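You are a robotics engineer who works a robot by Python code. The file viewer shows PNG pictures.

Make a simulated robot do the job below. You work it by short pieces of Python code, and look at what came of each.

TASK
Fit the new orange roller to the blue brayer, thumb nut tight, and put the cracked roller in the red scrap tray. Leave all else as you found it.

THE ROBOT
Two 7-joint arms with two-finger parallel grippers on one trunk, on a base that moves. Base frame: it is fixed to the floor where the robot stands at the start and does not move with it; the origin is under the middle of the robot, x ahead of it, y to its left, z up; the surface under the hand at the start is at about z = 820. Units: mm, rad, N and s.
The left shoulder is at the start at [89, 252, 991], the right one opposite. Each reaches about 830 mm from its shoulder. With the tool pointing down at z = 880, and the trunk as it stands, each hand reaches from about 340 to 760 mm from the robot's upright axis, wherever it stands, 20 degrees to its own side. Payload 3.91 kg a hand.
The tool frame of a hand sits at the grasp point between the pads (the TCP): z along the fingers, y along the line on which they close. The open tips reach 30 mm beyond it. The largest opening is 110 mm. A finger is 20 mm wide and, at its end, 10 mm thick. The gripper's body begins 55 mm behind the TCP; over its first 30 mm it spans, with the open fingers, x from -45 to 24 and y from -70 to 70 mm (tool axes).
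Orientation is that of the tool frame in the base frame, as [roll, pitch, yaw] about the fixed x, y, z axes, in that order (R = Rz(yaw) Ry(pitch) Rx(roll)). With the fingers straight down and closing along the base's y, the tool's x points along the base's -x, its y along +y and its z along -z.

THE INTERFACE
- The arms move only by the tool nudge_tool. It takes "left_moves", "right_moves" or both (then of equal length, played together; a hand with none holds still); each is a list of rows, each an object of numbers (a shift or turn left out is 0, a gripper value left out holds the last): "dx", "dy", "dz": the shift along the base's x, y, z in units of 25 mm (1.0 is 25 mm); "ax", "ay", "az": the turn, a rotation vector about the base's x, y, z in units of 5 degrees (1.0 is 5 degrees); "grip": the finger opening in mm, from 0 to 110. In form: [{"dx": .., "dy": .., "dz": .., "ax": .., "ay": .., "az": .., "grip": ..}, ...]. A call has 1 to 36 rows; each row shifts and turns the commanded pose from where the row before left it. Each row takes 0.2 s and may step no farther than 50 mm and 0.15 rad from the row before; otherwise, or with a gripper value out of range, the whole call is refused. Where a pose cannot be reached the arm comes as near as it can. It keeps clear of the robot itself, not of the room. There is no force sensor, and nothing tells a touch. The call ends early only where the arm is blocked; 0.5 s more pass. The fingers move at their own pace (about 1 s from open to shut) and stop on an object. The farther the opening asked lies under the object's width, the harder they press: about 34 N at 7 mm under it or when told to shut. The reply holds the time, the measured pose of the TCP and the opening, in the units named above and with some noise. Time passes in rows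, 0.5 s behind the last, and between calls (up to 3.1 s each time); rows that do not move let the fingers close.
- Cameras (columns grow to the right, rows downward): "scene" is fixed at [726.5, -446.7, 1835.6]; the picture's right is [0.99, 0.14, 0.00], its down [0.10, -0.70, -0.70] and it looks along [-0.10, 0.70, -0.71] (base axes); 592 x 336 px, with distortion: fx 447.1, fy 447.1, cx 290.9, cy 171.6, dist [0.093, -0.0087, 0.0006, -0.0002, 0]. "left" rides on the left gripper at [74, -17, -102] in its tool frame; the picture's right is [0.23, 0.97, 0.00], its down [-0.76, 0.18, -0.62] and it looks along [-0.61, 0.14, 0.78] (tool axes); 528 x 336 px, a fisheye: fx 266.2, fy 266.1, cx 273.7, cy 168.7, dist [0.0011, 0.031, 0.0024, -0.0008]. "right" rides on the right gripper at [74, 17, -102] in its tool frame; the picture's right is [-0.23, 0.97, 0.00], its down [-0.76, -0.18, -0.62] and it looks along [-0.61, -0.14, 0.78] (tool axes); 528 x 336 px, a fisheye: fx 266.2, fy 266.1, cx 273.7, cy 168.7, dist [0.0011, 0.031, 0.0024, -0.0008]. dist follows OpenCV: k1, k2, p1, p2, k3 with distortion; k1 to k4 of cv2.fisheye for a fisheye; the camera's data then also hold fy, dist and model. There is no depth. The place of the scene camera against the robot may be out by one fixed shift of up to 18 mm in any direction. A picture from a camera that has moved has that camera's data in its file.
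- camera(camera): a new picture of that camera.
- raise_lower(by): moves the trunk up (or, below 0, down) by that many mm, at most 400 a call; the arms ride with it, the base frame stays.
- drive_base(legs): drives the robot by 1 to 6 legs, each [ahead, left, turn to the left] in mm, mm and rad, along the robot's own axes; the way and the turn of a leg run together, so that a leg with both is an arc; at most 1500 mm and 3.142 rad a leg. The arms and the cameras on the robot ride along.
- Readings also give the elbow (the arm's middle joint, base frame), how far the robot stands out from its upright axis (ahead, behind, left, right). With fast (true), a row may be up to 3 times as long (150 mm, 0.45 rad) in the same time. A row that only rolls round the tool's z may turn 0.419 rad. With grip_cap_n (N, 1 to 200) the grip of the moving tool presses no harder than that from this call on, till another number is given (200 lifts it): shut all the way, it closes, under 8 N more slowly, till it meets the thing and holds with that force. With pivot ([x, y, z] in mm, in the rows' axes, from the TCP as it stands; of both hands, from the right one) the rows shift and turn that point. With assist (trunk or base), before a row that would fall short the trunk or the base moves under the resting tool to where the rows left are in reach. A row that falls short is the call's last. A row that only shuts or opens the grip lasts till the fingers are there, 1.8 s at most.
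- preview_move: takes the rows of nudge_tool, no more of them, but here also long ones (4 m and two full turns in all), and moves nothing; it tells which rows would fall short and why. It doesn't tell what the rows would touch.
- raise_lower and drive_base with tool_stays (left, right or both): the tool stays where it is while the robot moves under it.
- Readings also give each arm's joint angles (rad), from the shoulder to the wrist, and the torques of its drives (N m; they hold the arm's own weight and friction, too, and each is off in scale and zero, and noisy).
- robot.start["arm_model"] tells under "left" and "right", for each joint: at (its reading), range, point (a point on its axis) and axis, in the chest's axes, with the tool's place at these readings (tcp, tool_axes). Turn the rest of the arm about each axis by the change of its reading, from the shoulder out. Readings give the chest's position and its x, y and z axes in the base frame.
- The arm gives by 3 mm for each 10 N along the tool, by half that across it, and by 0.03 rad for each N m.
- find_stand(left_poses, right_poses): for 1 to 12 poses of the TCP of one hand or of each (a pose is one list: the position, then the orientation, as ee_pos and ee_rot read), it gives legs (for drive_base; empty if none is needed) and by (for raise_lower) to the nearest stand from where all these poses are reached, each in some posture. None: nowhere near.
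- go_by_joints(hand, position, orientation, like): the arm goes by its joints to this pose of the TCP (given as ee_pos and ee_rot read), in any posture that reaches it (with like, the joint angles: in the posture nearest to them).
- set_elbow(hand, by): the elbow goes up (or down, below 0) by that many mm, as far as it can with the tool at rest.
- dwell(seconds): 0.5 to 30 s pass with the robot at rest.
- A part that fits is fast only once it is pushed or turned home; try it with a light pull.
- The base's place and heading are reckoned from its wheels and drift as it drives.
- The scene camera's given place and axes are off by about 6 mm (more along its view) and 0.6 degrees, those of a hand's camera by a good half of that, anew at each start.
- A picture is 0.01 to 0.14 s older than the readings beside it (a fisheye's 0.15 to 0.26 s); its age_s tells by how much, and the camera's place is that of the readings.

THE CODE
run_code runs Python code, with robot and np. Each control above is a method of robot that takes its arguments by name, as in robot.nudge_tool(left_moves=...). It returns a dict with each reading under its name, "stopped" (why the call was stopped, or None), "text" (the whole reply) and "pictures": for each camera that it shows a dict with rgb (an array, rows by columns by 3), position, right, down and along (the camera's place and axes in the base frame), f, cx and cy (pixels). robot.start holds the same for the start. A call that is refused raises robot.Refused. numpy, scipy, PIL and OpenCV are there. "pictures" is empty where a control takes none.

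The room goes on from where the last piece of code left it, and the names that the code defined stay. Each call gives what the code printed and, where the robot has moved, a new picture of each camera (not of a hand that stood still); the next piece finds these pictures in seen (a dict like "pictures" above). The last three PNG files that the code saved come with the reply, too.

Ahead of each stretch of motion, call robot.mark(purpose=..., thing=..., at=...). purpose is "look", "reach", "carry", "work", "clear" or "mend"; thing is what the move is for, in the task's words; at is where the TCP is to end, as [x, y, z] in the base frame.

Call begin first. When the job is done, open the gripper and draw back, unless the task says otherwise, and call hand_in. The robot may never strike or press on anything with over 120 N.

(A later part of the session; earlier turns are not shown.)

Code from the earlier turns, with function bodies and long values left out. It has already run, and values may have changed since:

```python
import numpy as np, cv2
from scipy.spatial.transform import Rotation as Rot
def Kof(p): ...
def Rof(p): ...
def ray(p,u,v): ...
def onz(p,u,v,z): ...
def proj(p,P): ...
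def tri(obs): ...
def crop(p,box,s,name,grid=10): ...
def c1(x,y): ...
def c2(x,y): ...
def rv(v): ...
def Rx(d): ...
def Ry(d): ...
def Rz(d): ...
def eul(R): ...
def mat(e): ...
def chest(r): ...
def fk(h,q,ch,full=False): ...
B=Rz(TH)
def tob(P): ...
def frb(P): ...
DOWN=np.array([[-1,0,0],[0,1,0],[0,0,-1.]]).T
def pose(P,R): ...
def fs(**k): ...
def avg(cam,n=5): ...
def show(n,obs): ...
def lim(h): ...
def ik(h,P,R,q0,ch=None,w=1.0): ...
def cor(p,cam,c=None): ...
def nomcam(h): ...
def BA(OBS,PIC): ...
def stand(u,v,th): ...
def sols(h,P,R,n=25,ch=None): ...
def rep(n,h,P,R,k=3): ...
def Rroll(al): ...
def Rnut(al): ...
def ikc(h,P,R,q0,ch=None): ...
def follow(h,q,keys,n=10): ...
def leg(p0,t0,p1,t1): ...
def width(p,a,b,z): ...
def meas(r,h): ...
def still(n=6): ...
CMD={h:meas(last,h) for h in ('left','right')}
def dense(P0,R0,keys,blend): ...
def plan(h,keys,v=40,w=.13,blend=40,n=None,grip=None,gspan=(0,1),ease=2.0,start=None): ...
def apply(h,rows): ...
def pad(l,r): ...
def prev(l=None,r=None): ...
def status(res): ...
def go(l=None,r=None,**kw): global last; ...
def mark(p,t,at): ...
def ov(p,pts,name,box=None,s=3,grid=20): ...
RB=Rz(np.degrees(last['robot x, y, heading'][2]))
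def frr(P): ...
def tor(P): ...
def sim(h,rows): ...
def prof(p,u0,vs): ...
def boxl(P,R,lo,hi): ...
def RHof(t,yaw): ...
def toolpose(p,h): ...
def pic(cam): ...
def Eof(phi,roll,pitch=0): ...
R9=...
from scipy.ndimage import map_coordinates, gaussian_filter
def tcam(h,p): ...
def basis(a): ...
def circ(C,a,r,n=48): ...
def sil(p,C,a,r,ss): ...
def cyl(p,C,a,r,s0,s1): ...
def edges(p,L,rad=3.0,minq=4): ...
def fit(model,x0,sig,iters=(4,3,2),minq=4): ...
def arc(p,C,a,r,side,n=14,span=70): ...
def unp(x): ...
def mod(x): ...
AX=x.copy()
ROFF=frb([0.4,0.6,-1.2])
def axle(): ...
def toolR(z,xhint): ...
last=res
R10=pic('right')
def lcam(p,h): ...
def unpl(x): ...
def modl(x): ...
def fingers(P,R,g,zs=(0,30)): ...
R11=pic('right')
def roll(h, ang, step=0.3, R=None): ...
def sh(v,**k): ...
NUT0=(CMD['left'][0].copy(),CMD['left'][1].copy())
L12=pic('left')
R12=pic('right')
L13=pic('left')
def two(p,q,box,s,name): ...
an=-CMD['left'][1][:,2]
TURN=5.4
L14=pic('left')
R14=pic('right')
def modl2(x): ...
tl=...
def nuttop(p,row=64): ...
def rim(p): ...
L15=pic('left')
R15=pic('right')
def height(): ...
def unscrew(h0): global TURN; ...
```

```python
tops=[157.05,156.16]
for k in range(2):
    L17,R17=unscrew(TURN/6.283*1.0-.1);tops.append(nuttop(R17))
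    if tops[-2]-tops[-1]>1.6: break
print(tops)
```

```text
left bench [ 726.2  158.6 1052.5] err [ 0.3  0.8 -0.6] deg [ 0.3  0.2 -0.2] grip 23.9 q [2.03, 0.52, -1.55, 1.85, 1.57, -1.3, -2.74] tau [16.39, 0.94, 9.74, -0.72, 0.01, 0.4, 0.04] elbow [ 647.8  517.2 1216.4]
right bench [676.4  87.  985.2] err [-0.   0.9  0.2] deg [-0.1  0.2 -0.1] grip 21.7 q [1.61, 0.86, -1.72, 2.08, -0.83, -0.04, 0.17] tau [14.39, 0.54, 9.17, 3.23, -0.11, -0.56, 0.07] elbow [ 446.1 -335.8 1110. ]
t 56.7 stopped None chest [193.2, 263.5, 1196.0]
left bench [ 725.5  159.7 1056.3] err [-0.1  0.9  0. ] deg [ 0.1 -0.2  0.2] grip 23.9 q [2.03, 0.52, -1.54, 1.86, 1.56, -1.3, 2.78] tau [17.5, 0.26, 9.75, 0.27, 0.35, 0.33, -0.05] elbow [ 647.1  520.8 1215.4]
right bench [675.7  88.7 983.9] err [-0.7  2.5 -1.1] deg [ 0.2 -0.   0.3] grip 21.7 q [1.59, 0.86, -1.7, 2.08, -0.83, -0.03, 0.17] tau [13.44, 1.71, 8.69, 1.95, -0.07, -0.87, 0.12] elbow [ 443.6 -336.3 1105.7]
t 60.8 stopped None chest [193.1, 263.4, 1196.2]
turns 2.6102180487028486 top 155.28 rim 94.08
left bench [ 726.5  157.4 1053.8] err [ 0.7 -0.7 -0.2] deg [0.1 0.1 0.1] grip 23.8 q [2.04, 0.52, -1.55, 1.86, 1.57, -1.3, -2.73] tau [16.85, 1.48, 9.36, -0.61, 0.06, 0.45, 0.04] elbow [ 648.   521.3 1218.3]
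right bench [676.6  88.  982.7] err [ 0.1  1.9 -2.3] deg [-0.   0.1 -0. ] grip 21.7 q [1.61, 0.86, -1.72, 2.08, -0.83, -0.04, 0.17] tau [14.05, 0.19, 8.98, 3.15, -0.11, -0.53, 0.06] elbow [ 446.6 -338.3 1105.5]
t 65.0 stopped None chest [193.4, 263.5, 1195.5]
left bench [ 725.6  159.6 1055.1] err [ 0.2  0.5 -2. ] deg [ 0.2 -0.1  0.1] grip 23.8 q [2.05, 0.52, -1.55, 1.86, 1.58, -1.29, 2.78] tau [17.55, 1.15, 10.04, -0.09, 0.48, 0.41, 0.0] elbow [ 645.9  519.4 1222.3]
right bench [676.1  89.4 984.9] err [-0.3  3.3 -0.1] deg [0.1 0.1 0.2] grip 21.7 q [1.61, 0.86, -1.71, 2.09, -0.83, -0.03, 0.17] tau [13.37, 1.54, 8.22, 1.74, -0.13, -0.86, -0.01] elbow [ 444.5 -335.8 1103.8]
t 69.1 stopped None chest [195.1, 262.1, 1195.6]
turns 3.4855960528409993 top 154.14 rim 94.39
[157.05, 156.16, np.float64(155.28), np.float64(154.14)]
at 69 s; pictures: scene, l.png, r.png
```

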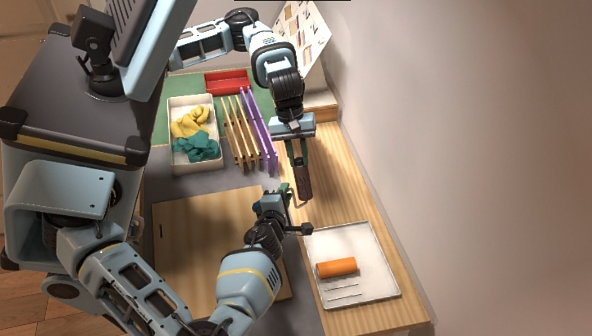

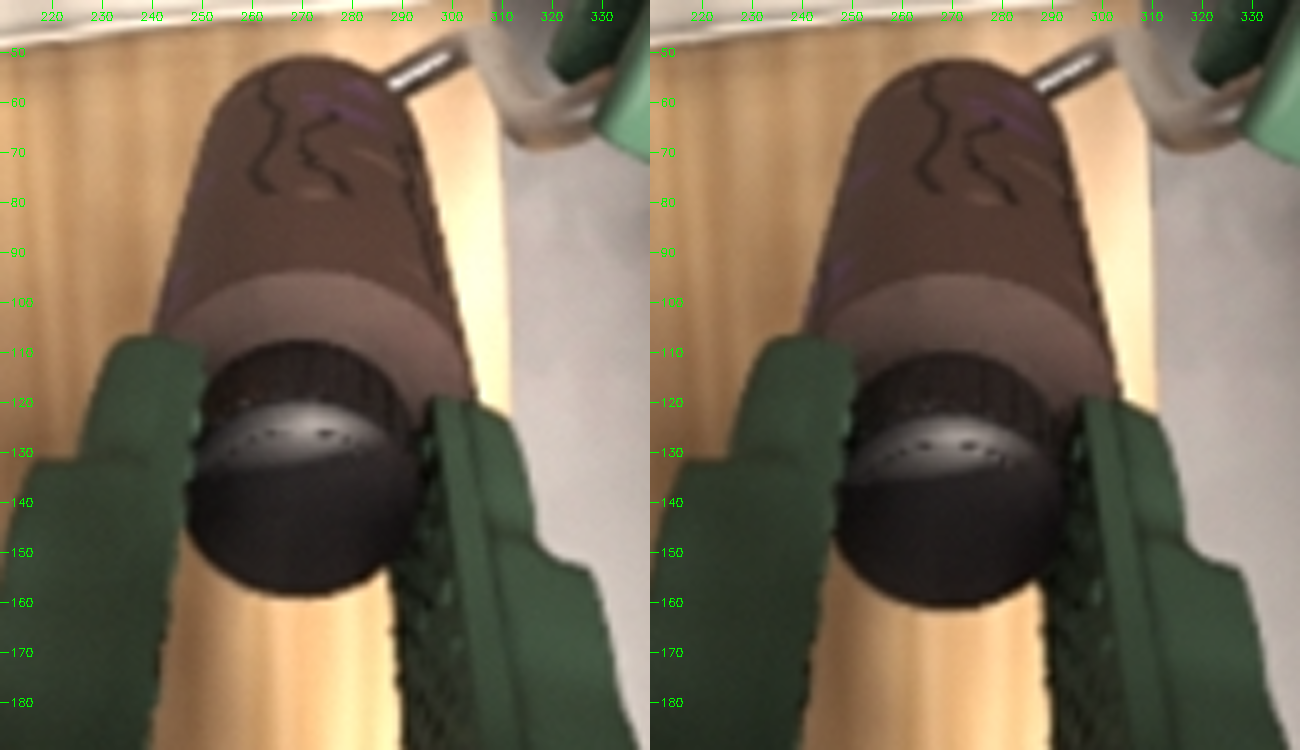

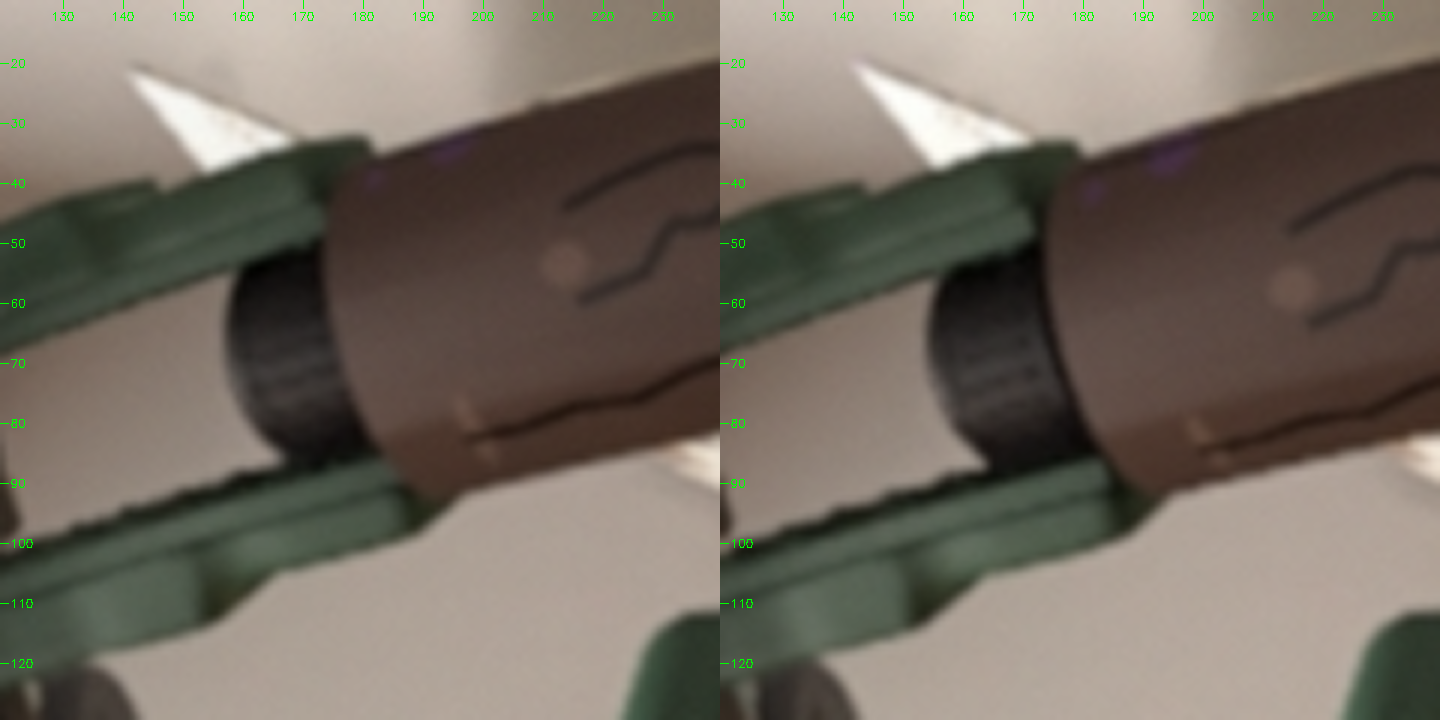

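```python
for k in range(2):
    L17,R17=unscrew(TURN/6.283*1.0-.1);tops.append(nuttop(R17))
    if tops[-2]-tops[-1]>1.6: break
print(tops)
```

```text
left bench [ 725.8  158.8 1055.1] err [0.  0.4 0.3] deg [-0.1  0.2 -0. ] grip 23.9 q [2.03, 0.52, -1.54, 1.86, 1.57, -1.3, -2.73] tau [16.88, 1.21, 9.17, -0.24, 0.05, 0.45, 0.06] elbow [ 647.7  521.7 1216.7]
right bench [675.9  88.9 984. ] err [-0.5  2.8 -1. ] deg [-0.1  0.2  0.1] grip 21.7 q [1.61, 0.86, -1.72, 2.09, -0.83, -0.04, 0.17] tau [14.5, 0.71, 9.0, 3.42, -0.11, -0.66, 0.1] elbow [ 446.  -335.6 1106.9]
t 73.4 stopped None chest [195.0, 262.2, 1195.7]
left bench [ 724.5  159.6 1059.1] err [-0.9  0.2  1.2] deg [ 0.2 -0.  -0.1] grip 23.9 q [2.04, 0.52, -1.56, 1.86, 1.58, -1.29, 2.77] tau [16.92, 0.94, 9.77, -0.76, 0.39, 0.39, 0.01] elbow [ 643.3  518.2 1222.5]
right bench [675.6  89.1 984.5] err [-0.8  3.  -0.5] deg [-0.1 -0.1  0.1] grip 21.7 q [1.58, 0.86, -1.7, 2.08, -0.84, -0.02, 0.16] tau [14.07, 1.54, 8.83, 2.67, 0.02, -0.78, 0.17] elbow [ 443.6 -334.1 1106.3]
t 77.7 stopped None chest [192.4, 263.3, 1198.4]
turns 4.36097405697915 top 151.01 rim 92.96
[157.05, 156.16, np.float64(155.28), np.float64(154.14), np.float64(151.01)]
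at 78 s; pictures: scene, l.png, r.png
```

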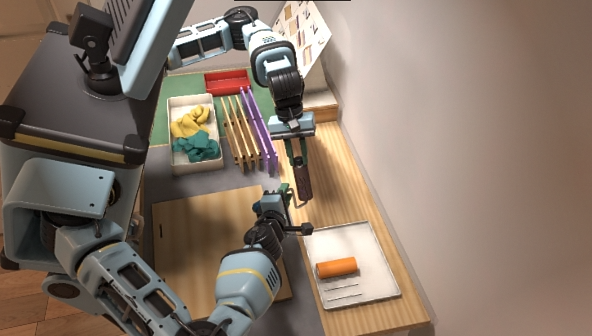

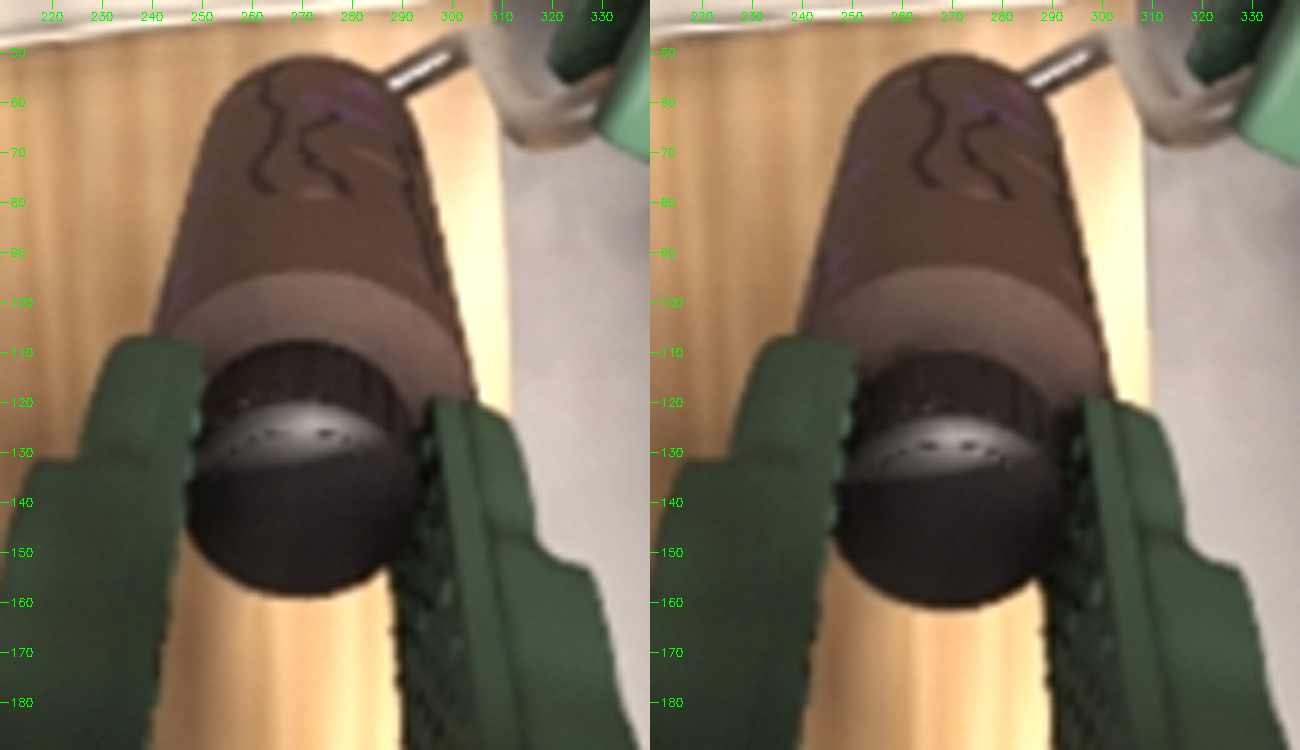

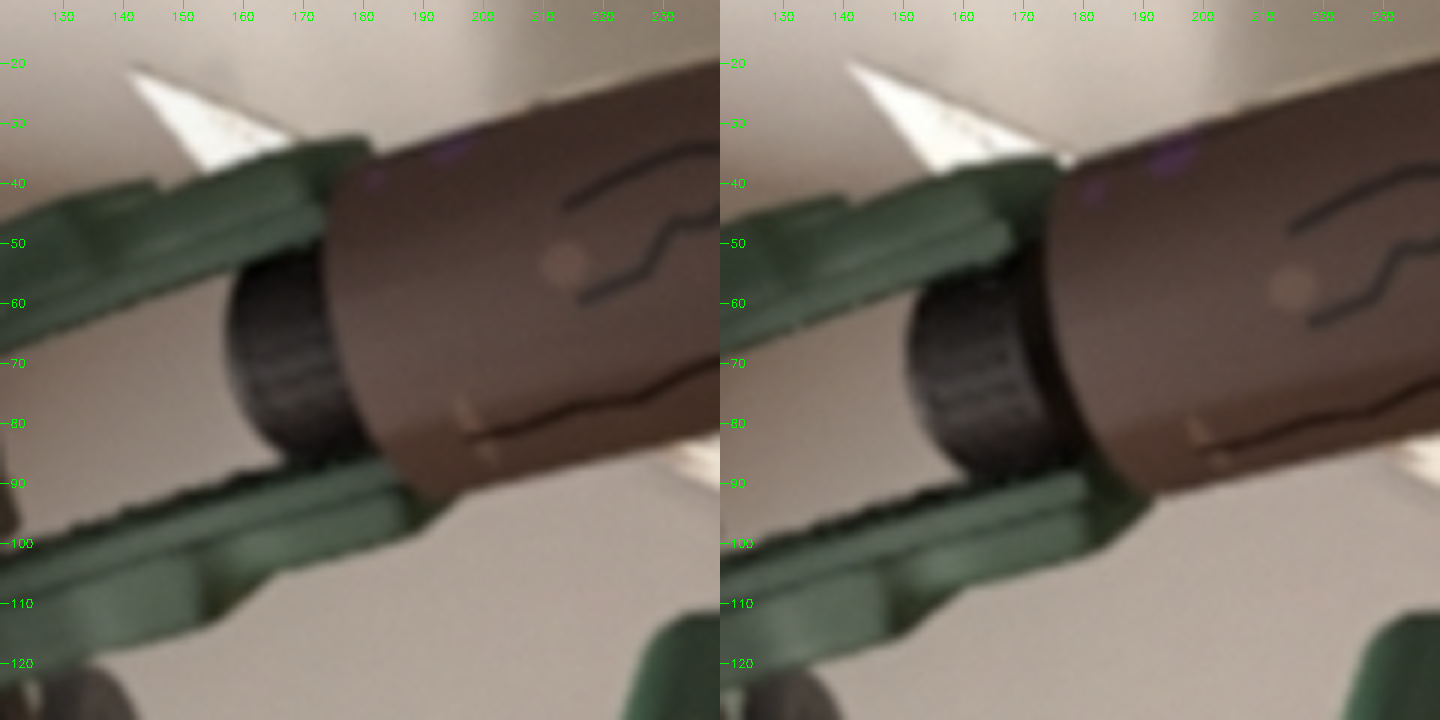

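```python
NUTOFF=(CMD['left'][0].copy(),CMD['left'][1].copy());RNUT=(CMD['right'][0].copy(),CMD['right'][1].copy());LFREE,RFREE=L17,R17
mark('carry','thumb nut',CMD['left'][0]+an*22)
res=go(l=plan('left',[(CMD['left'][0]+an*22,CMD['left'][1])],n=4))
L18=pic('left');R18=pic('right')
crop(L18,(220,40,330,180),7,'l.png',10);crop(R18,(100,20,230,130),9,'r.png',10);
```

```text
left bench [ 723.   165.8 1079.3] err [ 0.3 -0.2  0.6] deg [ 0.1 -0.  -0.3] grip 23.9 q [2.07, 0.54, -1.53, 1.87, 1.62, -1.32, 2.76] tau [17.1, 1.69, 9.77, -1.07, 0.1, 0.33, 0.05] elbow [ 647.1  525.8 1232.9]
right bench [676.1  88.8 983.9] err [-0.3  2.7 -1.1] deg [-0.1  0.1  0.1] grip 21.7 q [1.59, 0.86, -1.71, 2.08, -0.84, -0.03, 0.17] tau [14.49, 0.64, 9.13, 3.45, -0.07, -0.67, 0.13] elbow [ 443.2 -336.1 1105.4]
t 78.8 stopped None chest [192.5, 263.3, 1198.4]
at 79 s; pictures: scene, left, l.png, r.png
```

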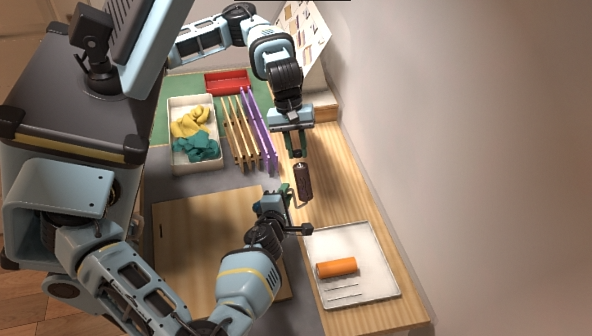

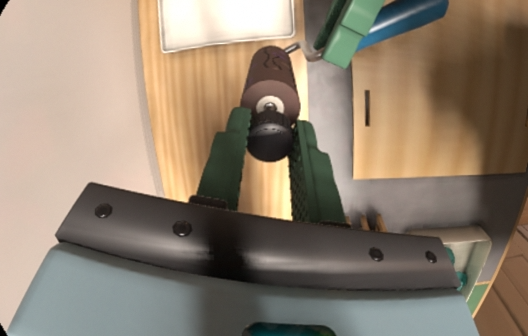

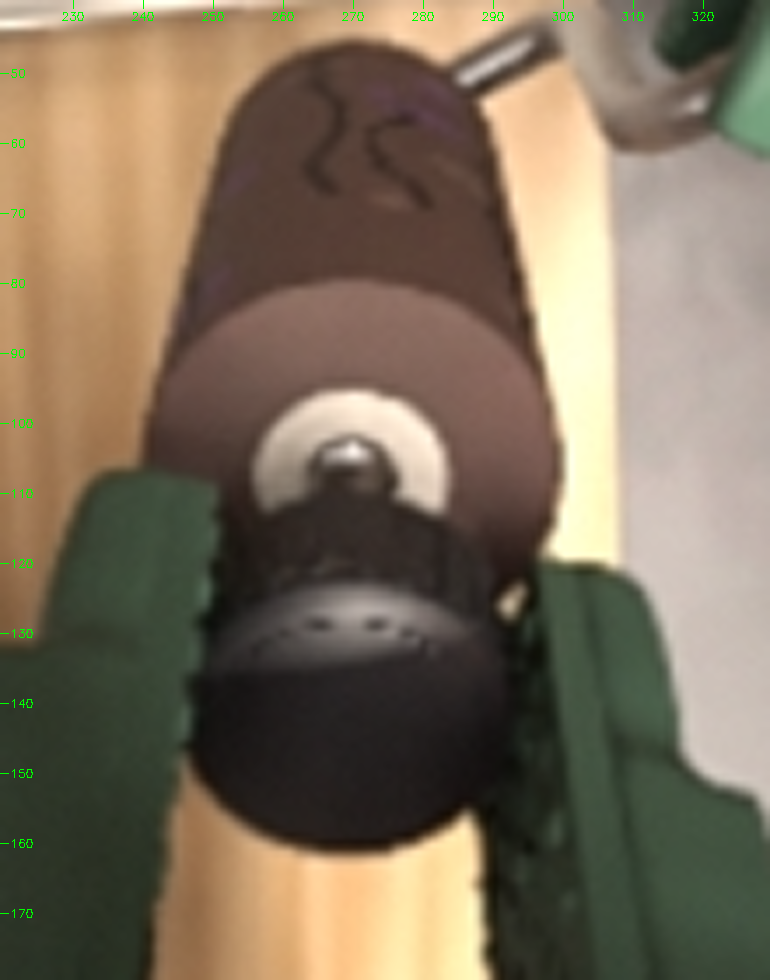

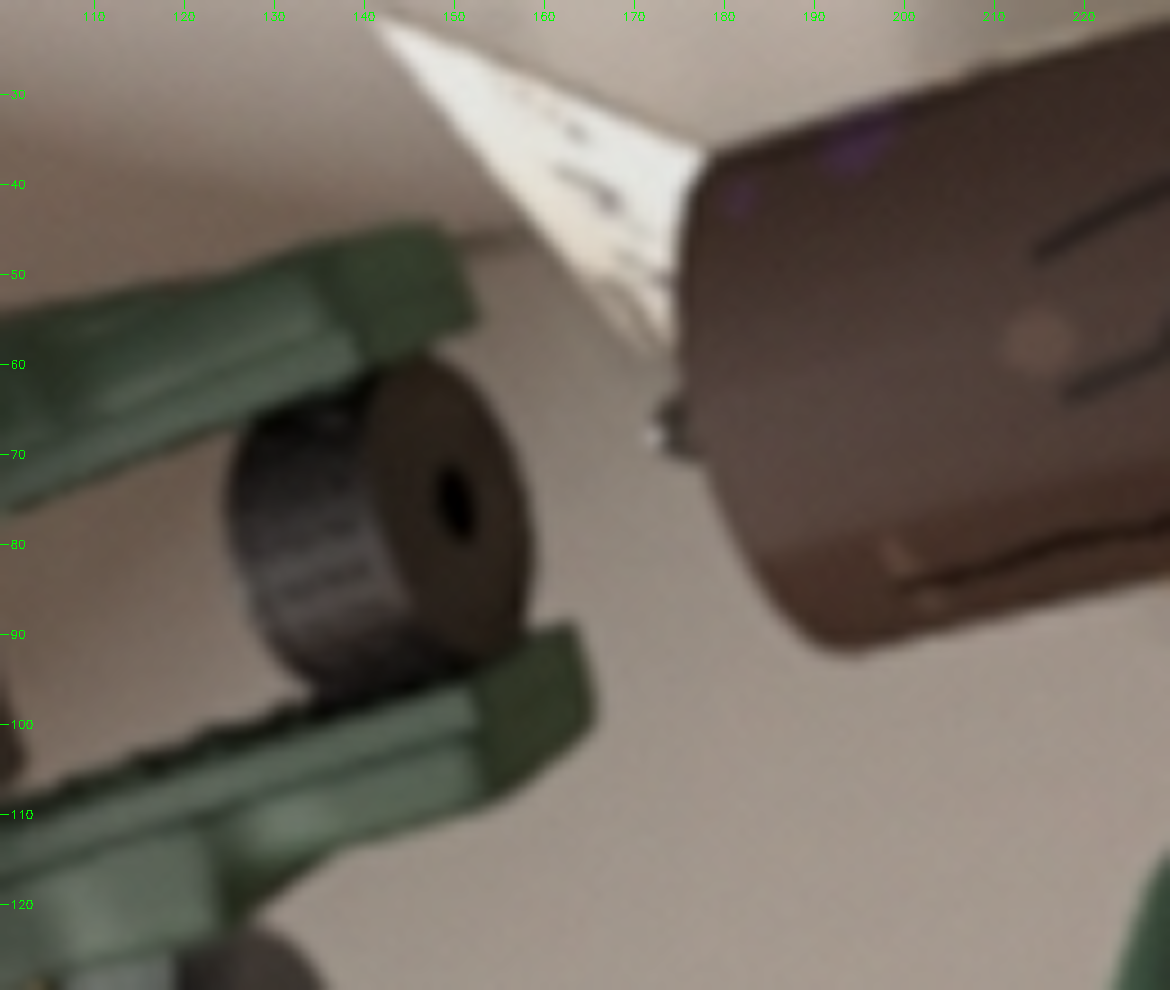

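```python
CHR=chest(last);Ca,aa=unp(AX)
def Rright(al,pitch=0,rl=0): return RB@Rz(al)@Ry(-pitch)@Rx(rl)@Ry(-90)@Rz(180)@DOWN
def rollerpose(P,R,beta,s,lean=0,flip=False,depth=14):
    C=P+ROFF+R@Ca;a=R@aa;w=R@np.array([np.sin(np.radians(beta)),0,np.cos(np.radians(beta))]);w-=a*(w@a);w/=np.linalg.norm(w)
    Rl=toolR(-w,-a if flip else a)@Ry(-lean)
    return C+a*s-Rl[:,2]*depth,Rl
qR=np.array(last['right_joint angles']);qL=np.array(last['left_joint angles'])
PR2=frr([465,-45,975]);RR2=Rright(65,-5,5)
print(RB.T@RR2@aa)
follow('right',qR,[('roll',PR2,RR2)])
Ppark=frb([795,320,850]);
g1=rollerpose(PR2,RR2,70,-50);g2=rollerpose(PR2,RR2,70,70)
i1=rollerpose(PR2,RR2,70,70,20,True);i2=rollerpose(PR2,RR2,70,-50,20,True)
print(tor(g1[0]),RB.T@g1[1]);print(tor(i1[0]),RB.T@i1[1])
RO=B@Rx(-5)@Ry(-20)@DOWN;print(B.T@RO)
q=follow('left',qL,[('park',Ppark,B@DOWN),('grip',*g1),('out',*g2),('tray',frb([600,832,860]),B@DOWN),('mid',frr([450,200,1100]),RB@DOWN),('O',frb([781,-62,855]),RO),('mid',frr([450,100,1100]),RB@Rz(-100)@DOWN),('ins',*i1),('home',*i2)])
for ln in (10,15,20,25):
    follow('left',[1.68,-0.17,-1.7,0.92,1.33,-0.97,1.36],[('O%d'%ln,frb([786-14*np.sin(np.radians(ln)),-62,855]),B@Rx(-5)@Ry(-ln)@DOWN)],n=3)
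```

```text
[-0.9  0.4  0.1]
   roll [625.1 312.  975. ] [1.57, 0.85, -1.79, 2.02, -1.47, -0.27, -0.43] err 0.0 dq 0.07 elbow [ 531.7 -157.  1099.9]
[ 503.    23.8 1014.8] [[-0.9  0.4 -0.3]
 [ 0.4  0.8 -0.3]
 [ 0.1 -0.4 -0.9]]
[ 400.2   74.5 1026.9] [[ 0.7 -0.4 -0.6]
 [-0.5 -0.8 -0.2]
 [-0.4  0.4 -0.8]]
[[-0.9  0.   0.3]
 [-0.   1.  -0.1]
 [-0.3 -0.1 -0.9]]
   park [632.6 578.1 850. ] [1.78, 0.64, -1.79, 1.53, 1.45, -1.25, 1.07] err 0.0 dq 0.18 elbow [ 393.1  745.  1140.4]
   grip [ 647.7  387.3 1014.8] [1.87, 0.35, -1.5, 1.38, 1.93, -1.46, 0.58] err 0.0 dq 0.05 elbow [ 455.   664.8 1174.6]
   out [ 532.1  416.6 1028.2] [1.89, 0.64, -1.49, 1.93, 1.93, -1.38, 0.83] err 0.0 dq 0.06 elbow [ 398.   745.3 1181. ]
   tray [270.6 989.4 860. ] [1.68, 1.77, -1.82, 1.5, 1.67, -1.07, -0.16] err 0.0 dq 0.20 elbow [  49.3  829.6 1194. ]
   mid [ 558.7  548.3 1100. ] [2.08, 0.79, -1.45, 1.93, 1.75, -1.74, 1.16] err 0.0 dq 0.19 elbow [ 359.3  776.7 1232.1]
   O [753.3 215.4 855. ] [1.6, -0.4, -1.58, 0.64, 0.97, -1.19, 1.31] err 4.0 dq 0.30 elbow [ 462.8  418.3 1094.4]
   mid [ 579.8  450.6 1100. ] [2.04, 0.51, -1.4, 1.83, 1.72, -1.76, -0.4] err 0.0 dq 0.32 elbow [ 424.8  710.4 1229. ]
   ins [ 536.5  415.1 1026.9] [1.71, 0.45, -1.3, 1.64, 2.02, -1.8, -2.37] err 0.0 dq 0.20 elbow [ 431.6  694.6 1130.1]
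   home [ 652.1  385.8 1013.5] [1.84, 0.11, -1.46, 0.93, 2.02, -1.86, -2.74] err 0.0 dq 0.10 elbow [ 481.6  589.7 1163. ]
   O10 [755.7 216.3 855. ] [1.63, -0.4, -1.57, 0.55, 1.19, -1.19, 1.16] err 14.5 dq 0.23 elbow [ 465.6  418.9 1103.1]
   O15 [754.5 215.9 855. ] [1.62, -0.4, -1.58, 0.59, 1.09, -1.19, 1.23] err 8.9 dq 0.24 elbow [ 464.3  418.7 1099.2]
   O20 [753.5 215.5 855. ] [1.6, -0.4, -1.59, 0.63, 0.98, -1.19, 1.31] err 4.1 dq 0.28 elbow [ 462.9  418.3 1094.7]
   O25 [752.4 215.1 855. ] [1.61, -0.4, -1.67, 0.68, 0.93, -1.17, 1.41] err 0.5 dq 0.26 elbow [ 463.3  418.6 1095.9]
at 79 s; pictures: none, as the robot has not moved
```

```python
Ppark=frb([795,320,850]);RP=B@Rz(-10)@DOWN
PL,RL=CMD['left'];w=Rot.from_matrix(RP@RL.T).as_rotvec()
lrows=plan('left',[(frb([768,290,1070]),rv(w*.55)@RL),(Ppark+[0,0,60],RP),(Ppark+[0,0,4],RP)],v=32,w=.14,blend=60,ease=2.5)
lrows+=[sh([0,0,-2.5]),sh([0,0,-1.5])]
PR2=frr([455,-40,975]);RR2=Rright(68,-5,5)
rrows=[{'dx':0.}]*6+plan('right',[(PR2,RR2)],n=len(lrows)-7,ease=3)
t=prev(lrows,rrows)
if 'every row' in t:
    mark('carry','thumb nut',Ppark);res=go(lrows,rrows)
    L19=pic('left');R19=pic('right');two(L18,L19,(210,60,340,190),5,'l.png')
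```

```text
18 17 every row is in reach
left bench [795.1 320.2 851.5] err [0.1 0.2 1.5] deg [ 0.2 -0.1  0. ] grip 23.9 q [1.74, 0.66, -1.72, 1.54, 1.41, -1.3, 0.89] tau [17.21, 2.79, 8.29, 0.83, -0.04, 0.15, 0.01] elbow [ 626.   561.  1128.4]
right bench [685.7  79.8 972.2] err [ 0.1  0.1 -2.8] deg [-0.  -0.  -0.3] grip 21.7 q [1.49, 0.85, -1.69, 2.03, -1.65, -0.19, -0.3] tau [14.34, 0.63, 9.22, 3.95, -0.1, -1.26, 0.11] elbow [ 436.  -332.6 1079.5]
t 82.7 stopped None chest [193.8, 261.8, 1196.4]
at 83 s; pictures: scene, right, left, l.png
```

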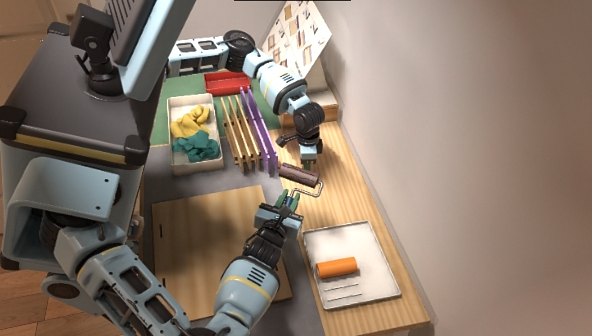

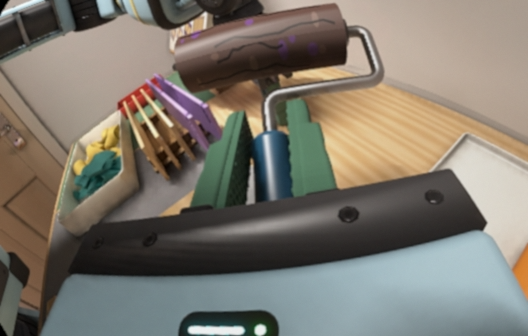

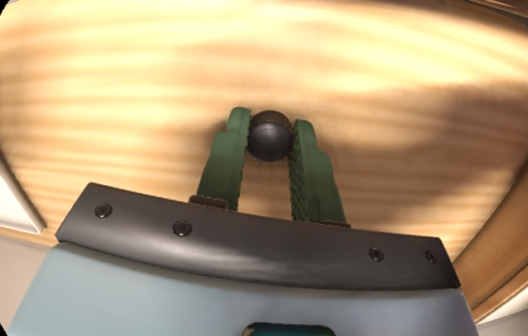

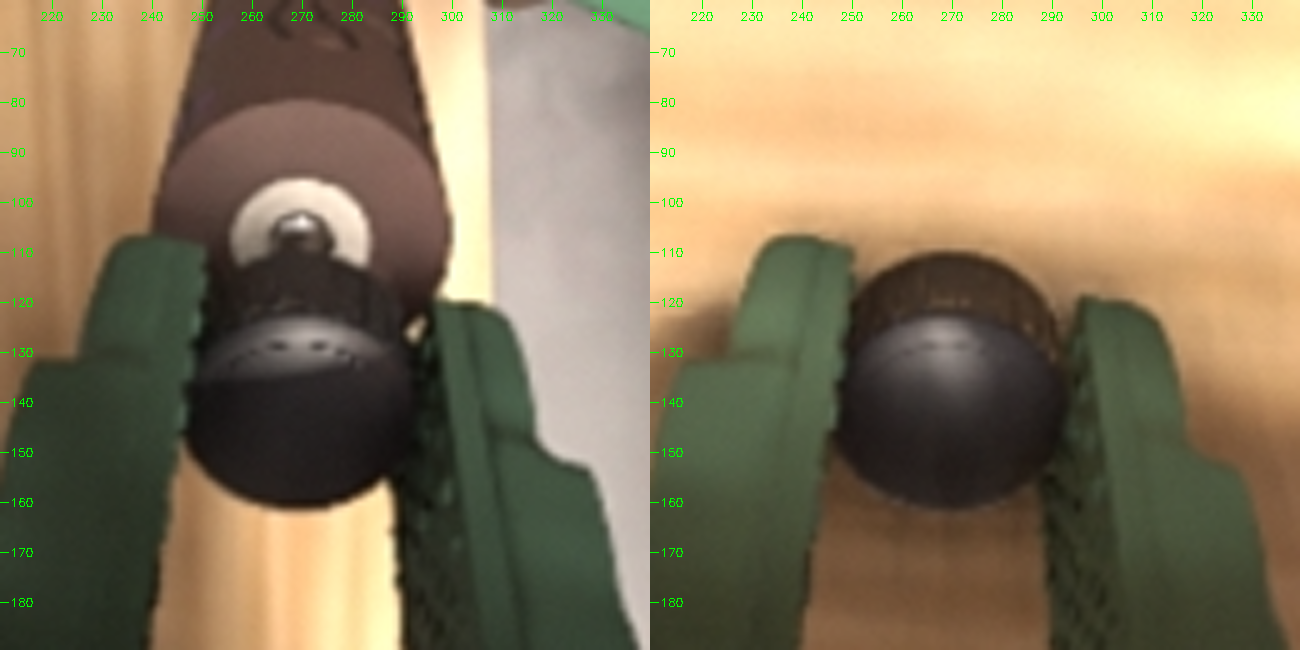

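```python
mark('clear','thumb nut',Ppark+[0,0,40])
res=go(l=[sh([0,0,-.8]),{'grip':40.},{'dx':0.}]);L20=pic('left');PARK=(CMD['left'][0].copy(),CMD['left'][1].copy())
g1=rollerpose(PR2,RR2,70,-50);pre=g1[0]-g1[1][:,2]*48
w=Rot.from_matrix(g1[1]@RP.T).as_rotvec()
lrows=plan('left',[(Ppark+[0,0,70],RP),(frb([782,275,1075]),rv(w*.6)@RP),(pre,g1[1])],v=36,w=.14,blend=60,ease=2.5,grip=58,gspan=(.2,1))
t=prev(lrows)
if 'every row' in t:
    mark('reach','cracked roller',g1[0]);res=go(lrows)
    L21=pic('left');R21=pic('right');S21=pic('scene')
    two(L19,L20,(210,60,340,190),5,'a.png')
    tl=tcam('left',L21);PL,RL=CMD['left'];C=RL.T@(PR2+ROFF+RR2@Ca-PL);a=RL.T@RR2@aa;print(C,a)
    ov(tl,cyl(tl,C,a,20,-100.8,0),'l.png',(150,0,400,230),4,10);
```

```text
left bench [794.5 321.5 850.8] err [-0.5  1.5  1.6] deg [ 0.1 -0.1  0. ] grip 40.1 q [1.74, 0.66, -1.72, 1.54, 1.41, -1.3, 0.89] tau [16.3, 2.38, 7.88, 0.67, 0.14, 0.12, -0.02] elbow [ 629.2  564.8 1130.3]
right bench [685.7  80.  972.4] err [ 0.   0.3 -2.6] deg [-0.  -0.  -0.3] grip 21.7 q [1.49, 0.85, -1.69, 2.03, -1.65, -0.19, -0.3] tau [14.21, 0.57, 8.43, 4.36, -0.12, -1.28, 0.11] elbow [ 436.  -332.6 1079.5]
t 83.5 stopped None chest [193.7, 261.8, 1196.4]
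13 0 every row is in reach
left bench [ 744.2  159.9 1058.6] err [-0.4  0.4  0.6] deg [-0.  -0.1 -0.2] grip 58.1 q [1.93, 0.42, -1.44, 1.45, 1.96, -1.52, 0.65] tau [17.92, 1.65, 9.25, -0.02, 0.44, 0.24, -0.04] elbow [ 655.8  486.7 1191.8]
right bench [685.7  80.  972.4] err [ 0.   0.3 -2.6] deg [-0.  -0.  -0.3] grip 21.7 q [1.49, 0.85, -1.69, 2.02, -1.66, -0.19, -0.29] tau [14.65, 1.29, 9.17, 4.17, -0.05, -1.33, 0.08] elbow [ 439.5 -334.8 1083.1]
t 86.5 stopped None chest [193.5, 262.9, 1198.4]
[50.  0. 62.] [ 1. -0. -0.]
at 87 s; pictures: scene, left, a.png, l.png
```

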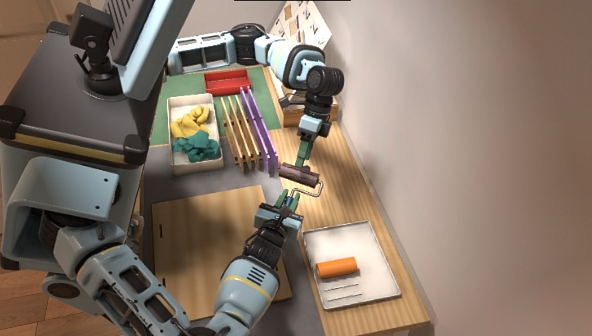

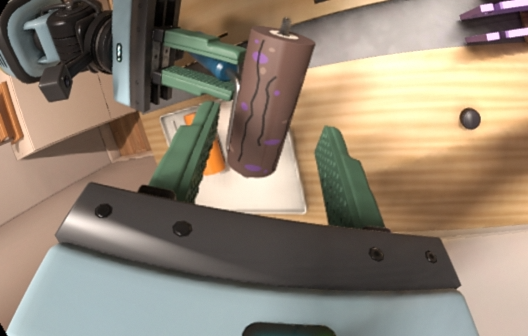

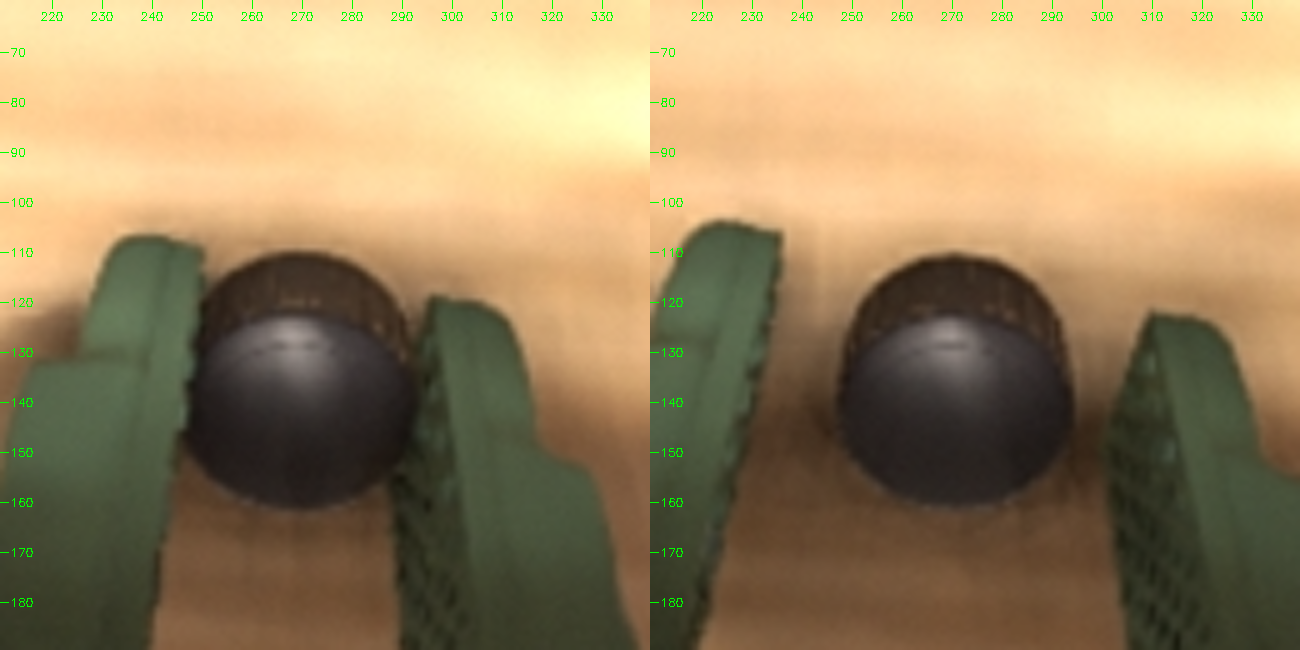

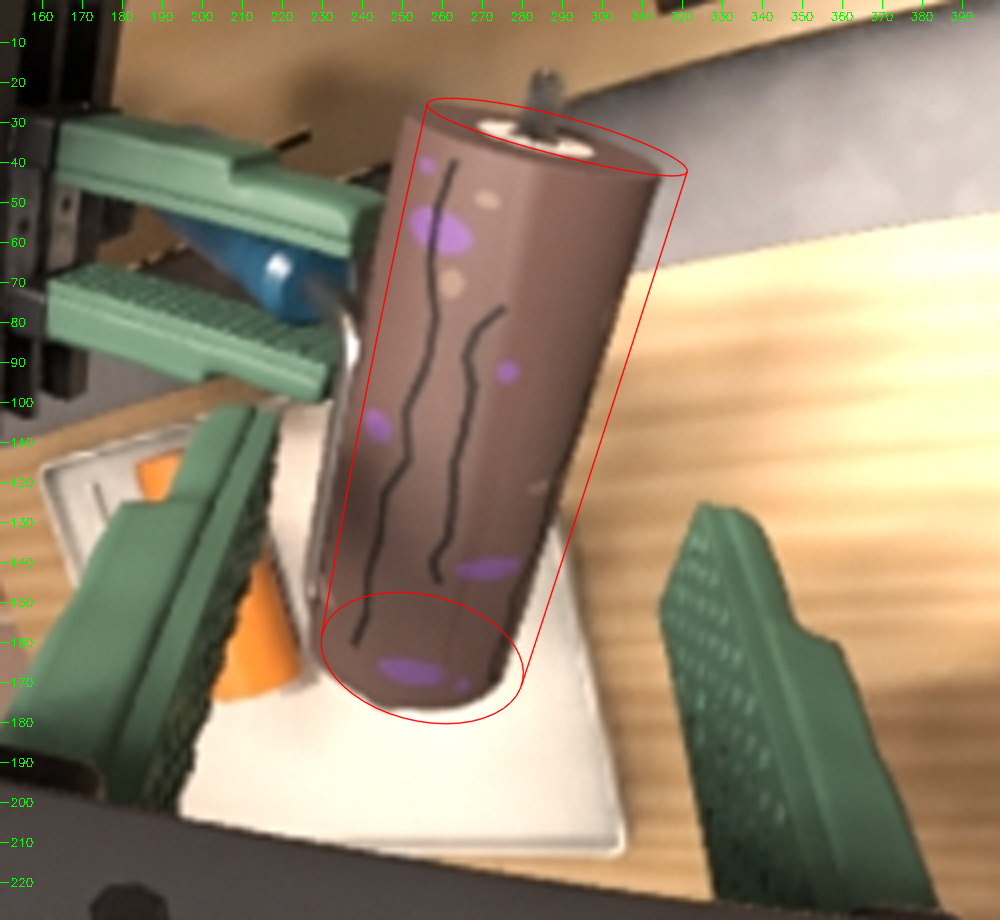

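```python
def rel(): # pose of the right tool in the left tool's frame, from the commands
    (PL,RL),(PR,RR)=CMD['left'],CMD['right'];return RL.T@(PR+ROFF-PL),RL.T@RR
def modj(x):
    C,a=unp(x);r,Ln=x[5:7];t,Rr=REL;Rr=rv(x[10:13]/100)@Rr;t=t+x[7:10];o=[]
    for p in TR: o+=[(p,L) for L in sil(p,C,a,r,np.linspace(-Ln+4,-4,16))]+[(p,arc(p,C,a,r,1)),(p,arc(p,C-a*Ln,a,r,1))]
    C=t+Rr@C;a=Rr@a;p=tl
    o+=[(p,L) for L in sil(p,C,a,r,np.linspace(-Ln+4,-4,20))]+[(p,arc(p,C,a,r,1)),(p,arc(p,C,a,r,-1)),(p,arc(p,C-a*Ln,a,r,1))]
    return o
REL=rel();TR=[tcam('right',R21),tcam('right',R19)];tl=tcam('left',L21)
x=fit(modj,list(AX[:7])+[0,-2,0,0,0,0],np.array([3,3,4,3,3,.4,3,1.5,2,1.5,.7,.7,.7]),iters=(6,3,2),minq=3);print(x.round(2).tolist())
C,a=unp(x);Rr=rv(x[10:13]/100)@REL[1];Cl=REL[0]+x[7:10]+Rr@C;al=Rr@a;print(Cl,al.round(3).tolist());XJ=x.copy()
ov(tl,cyl(tl,Cl,al,x[5],-x[6],0)+cyl(tl,Cl,al,3,0,10),'l.png',(210,0,340,190),6,10)
ov(TR[0],cyl(TR[0],C,a,x[5],-x[6],0)+cyl(TR[0],C,a,3,0,10),'r.png',(150,0,400,140),5,10);
```

```text
n 197 med 0.14 sd [0.31, 0.58, 1.44, 0.25, 0.86, 0.18, 0.86, 0.89, 1.38, 1.74, 0.71, 0.42, 0.89]
[35.77, -48.12, 67.95, 2.55, 0.43, 19.94, 99.67, 0.08, -1.76, 2.85, 0.09, 1.06, 1.06]
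[47.8 -2.8 65.3] [1.0, 0.001, -0.006]
at 87 s; pictures: l.png, r.png
```

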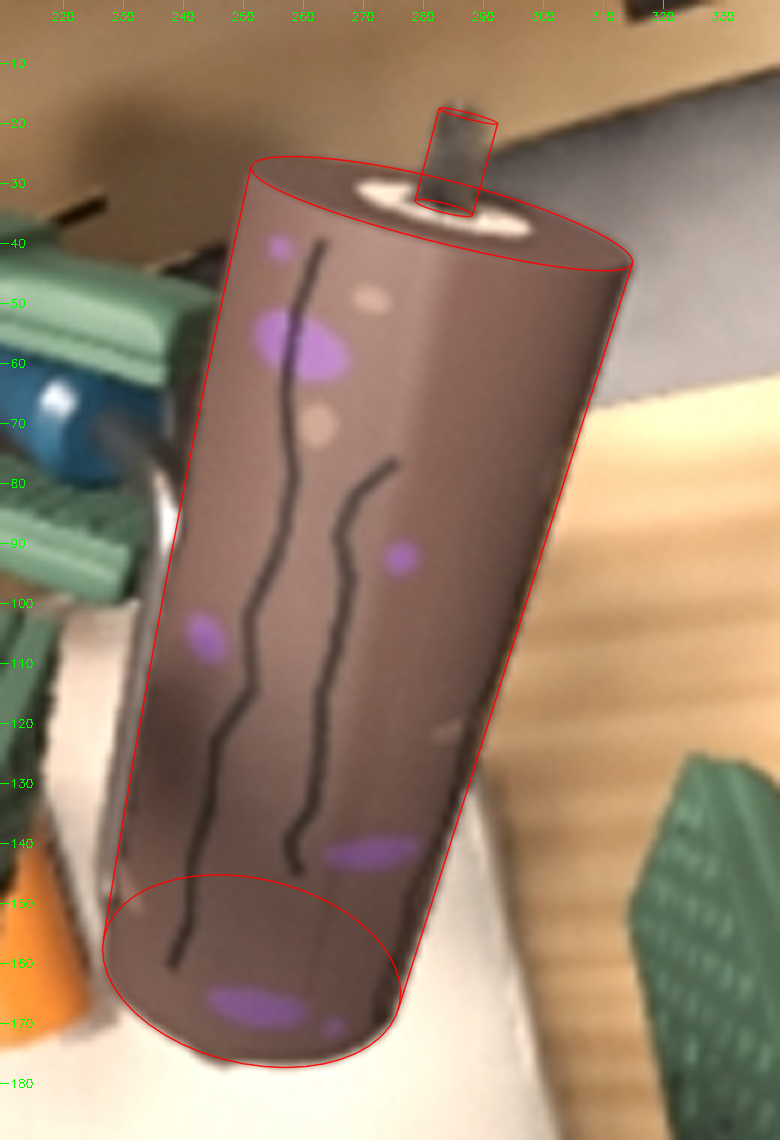

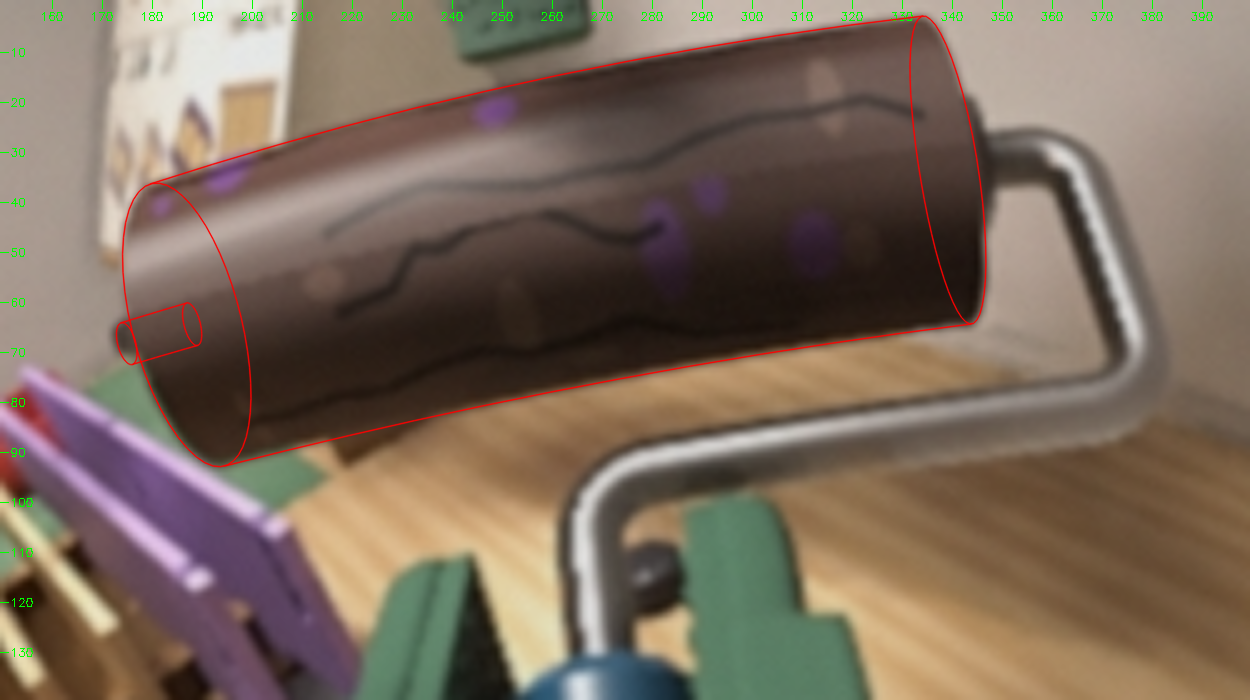

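```python
AX[:7]=XJ[:7];Ca,aa=unp(AX)
PL,RL=CMD['left'];aw=RL@al;mid=PL+RL@(Cl-al*50);Rg=toolR(RL[:,2]-aw*(RL[:,2]@aw),aw);Pg=mid-Rg[:,2]*14
mark('reach','cracked roller',Pg)
res=go(plan('left',[(Pg,Rg)],v=16,ease=2,grip=52)+[{'grip':0.},{'dx':0.}]);L22=pic('left');R22=pic('right');OLDG=(Pg.copy(),Rg.copy(),aw.copy())
mark('work','cracked roller',Pg+aw*125)
res=go(plan('left',[(Pg+aw*15,Rg)],n=3));L23=pic('left');R23=pic('right')
two(R22,R23,(140,0,400,140),3,'r.png');two(L22,L23,(200,0,350,220),4,'l.png')
```

```text
left bench [ 730.2  140.5 1012.3] err [ 0.8  0.3 -0.2] deg [ 0.1 -0.  -0.1] grip 38.9 q [1.85, 0.39, -1.47, 1.47, 1.9, -1.45, 0.68] tau [18.08, 1.04, 9.28, 0.64, 0.52, 0.26, -0.05] elbow [ 656.6  479.5 1164.2]
right bench [685.7  79.9 972.5] err [ 0.1  0.2 -2.5] deg [-0.1  0.1 -0.3] grip 21.7 q [1.49, 0.85, -1.69, 2.02, -1.66, -0.19, -0.29] tau [13.75, 0.29, 8.4, 3.68, -0.12, -1.36, 0.1] elbow [ 434.9 -333.6 1081.5]
t 88.7 stopped None chest [193.6, 262.9, 1198.4]
left bench [ 717.7  148.  1014.2] err [ 0.9 -0.  -0.1] deg [-0.1 -0.  -0.1] grip 38.9 q [1.87, 0.43, -1.49, 1.55, 1.92, -1.42, 0.71] tau [17.91, 0.49, 9.36, 0.36, 0.69, 0.15, -0.02] elbow [ 658.1  490.2 1169.9]
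right bench [685.4  80.  972.7] err [-0.2  0.3 -2.3] deg [ 0.1 -0.  -0.2] grip 21.7 q [1.49, 0.86, -1.68, 2.03, -1.65, -0.19, -0.3] tau [14.28, 0.35, 8.79, 3.35, -0.13, -1.19, 0.21] elbow [ 435.1 -334.2 1081.4]
t 89.7 stopped None chest [192.9, 263.2, 1196.7]
at 90 s; pictures: scene, left, r.png, l.png
```

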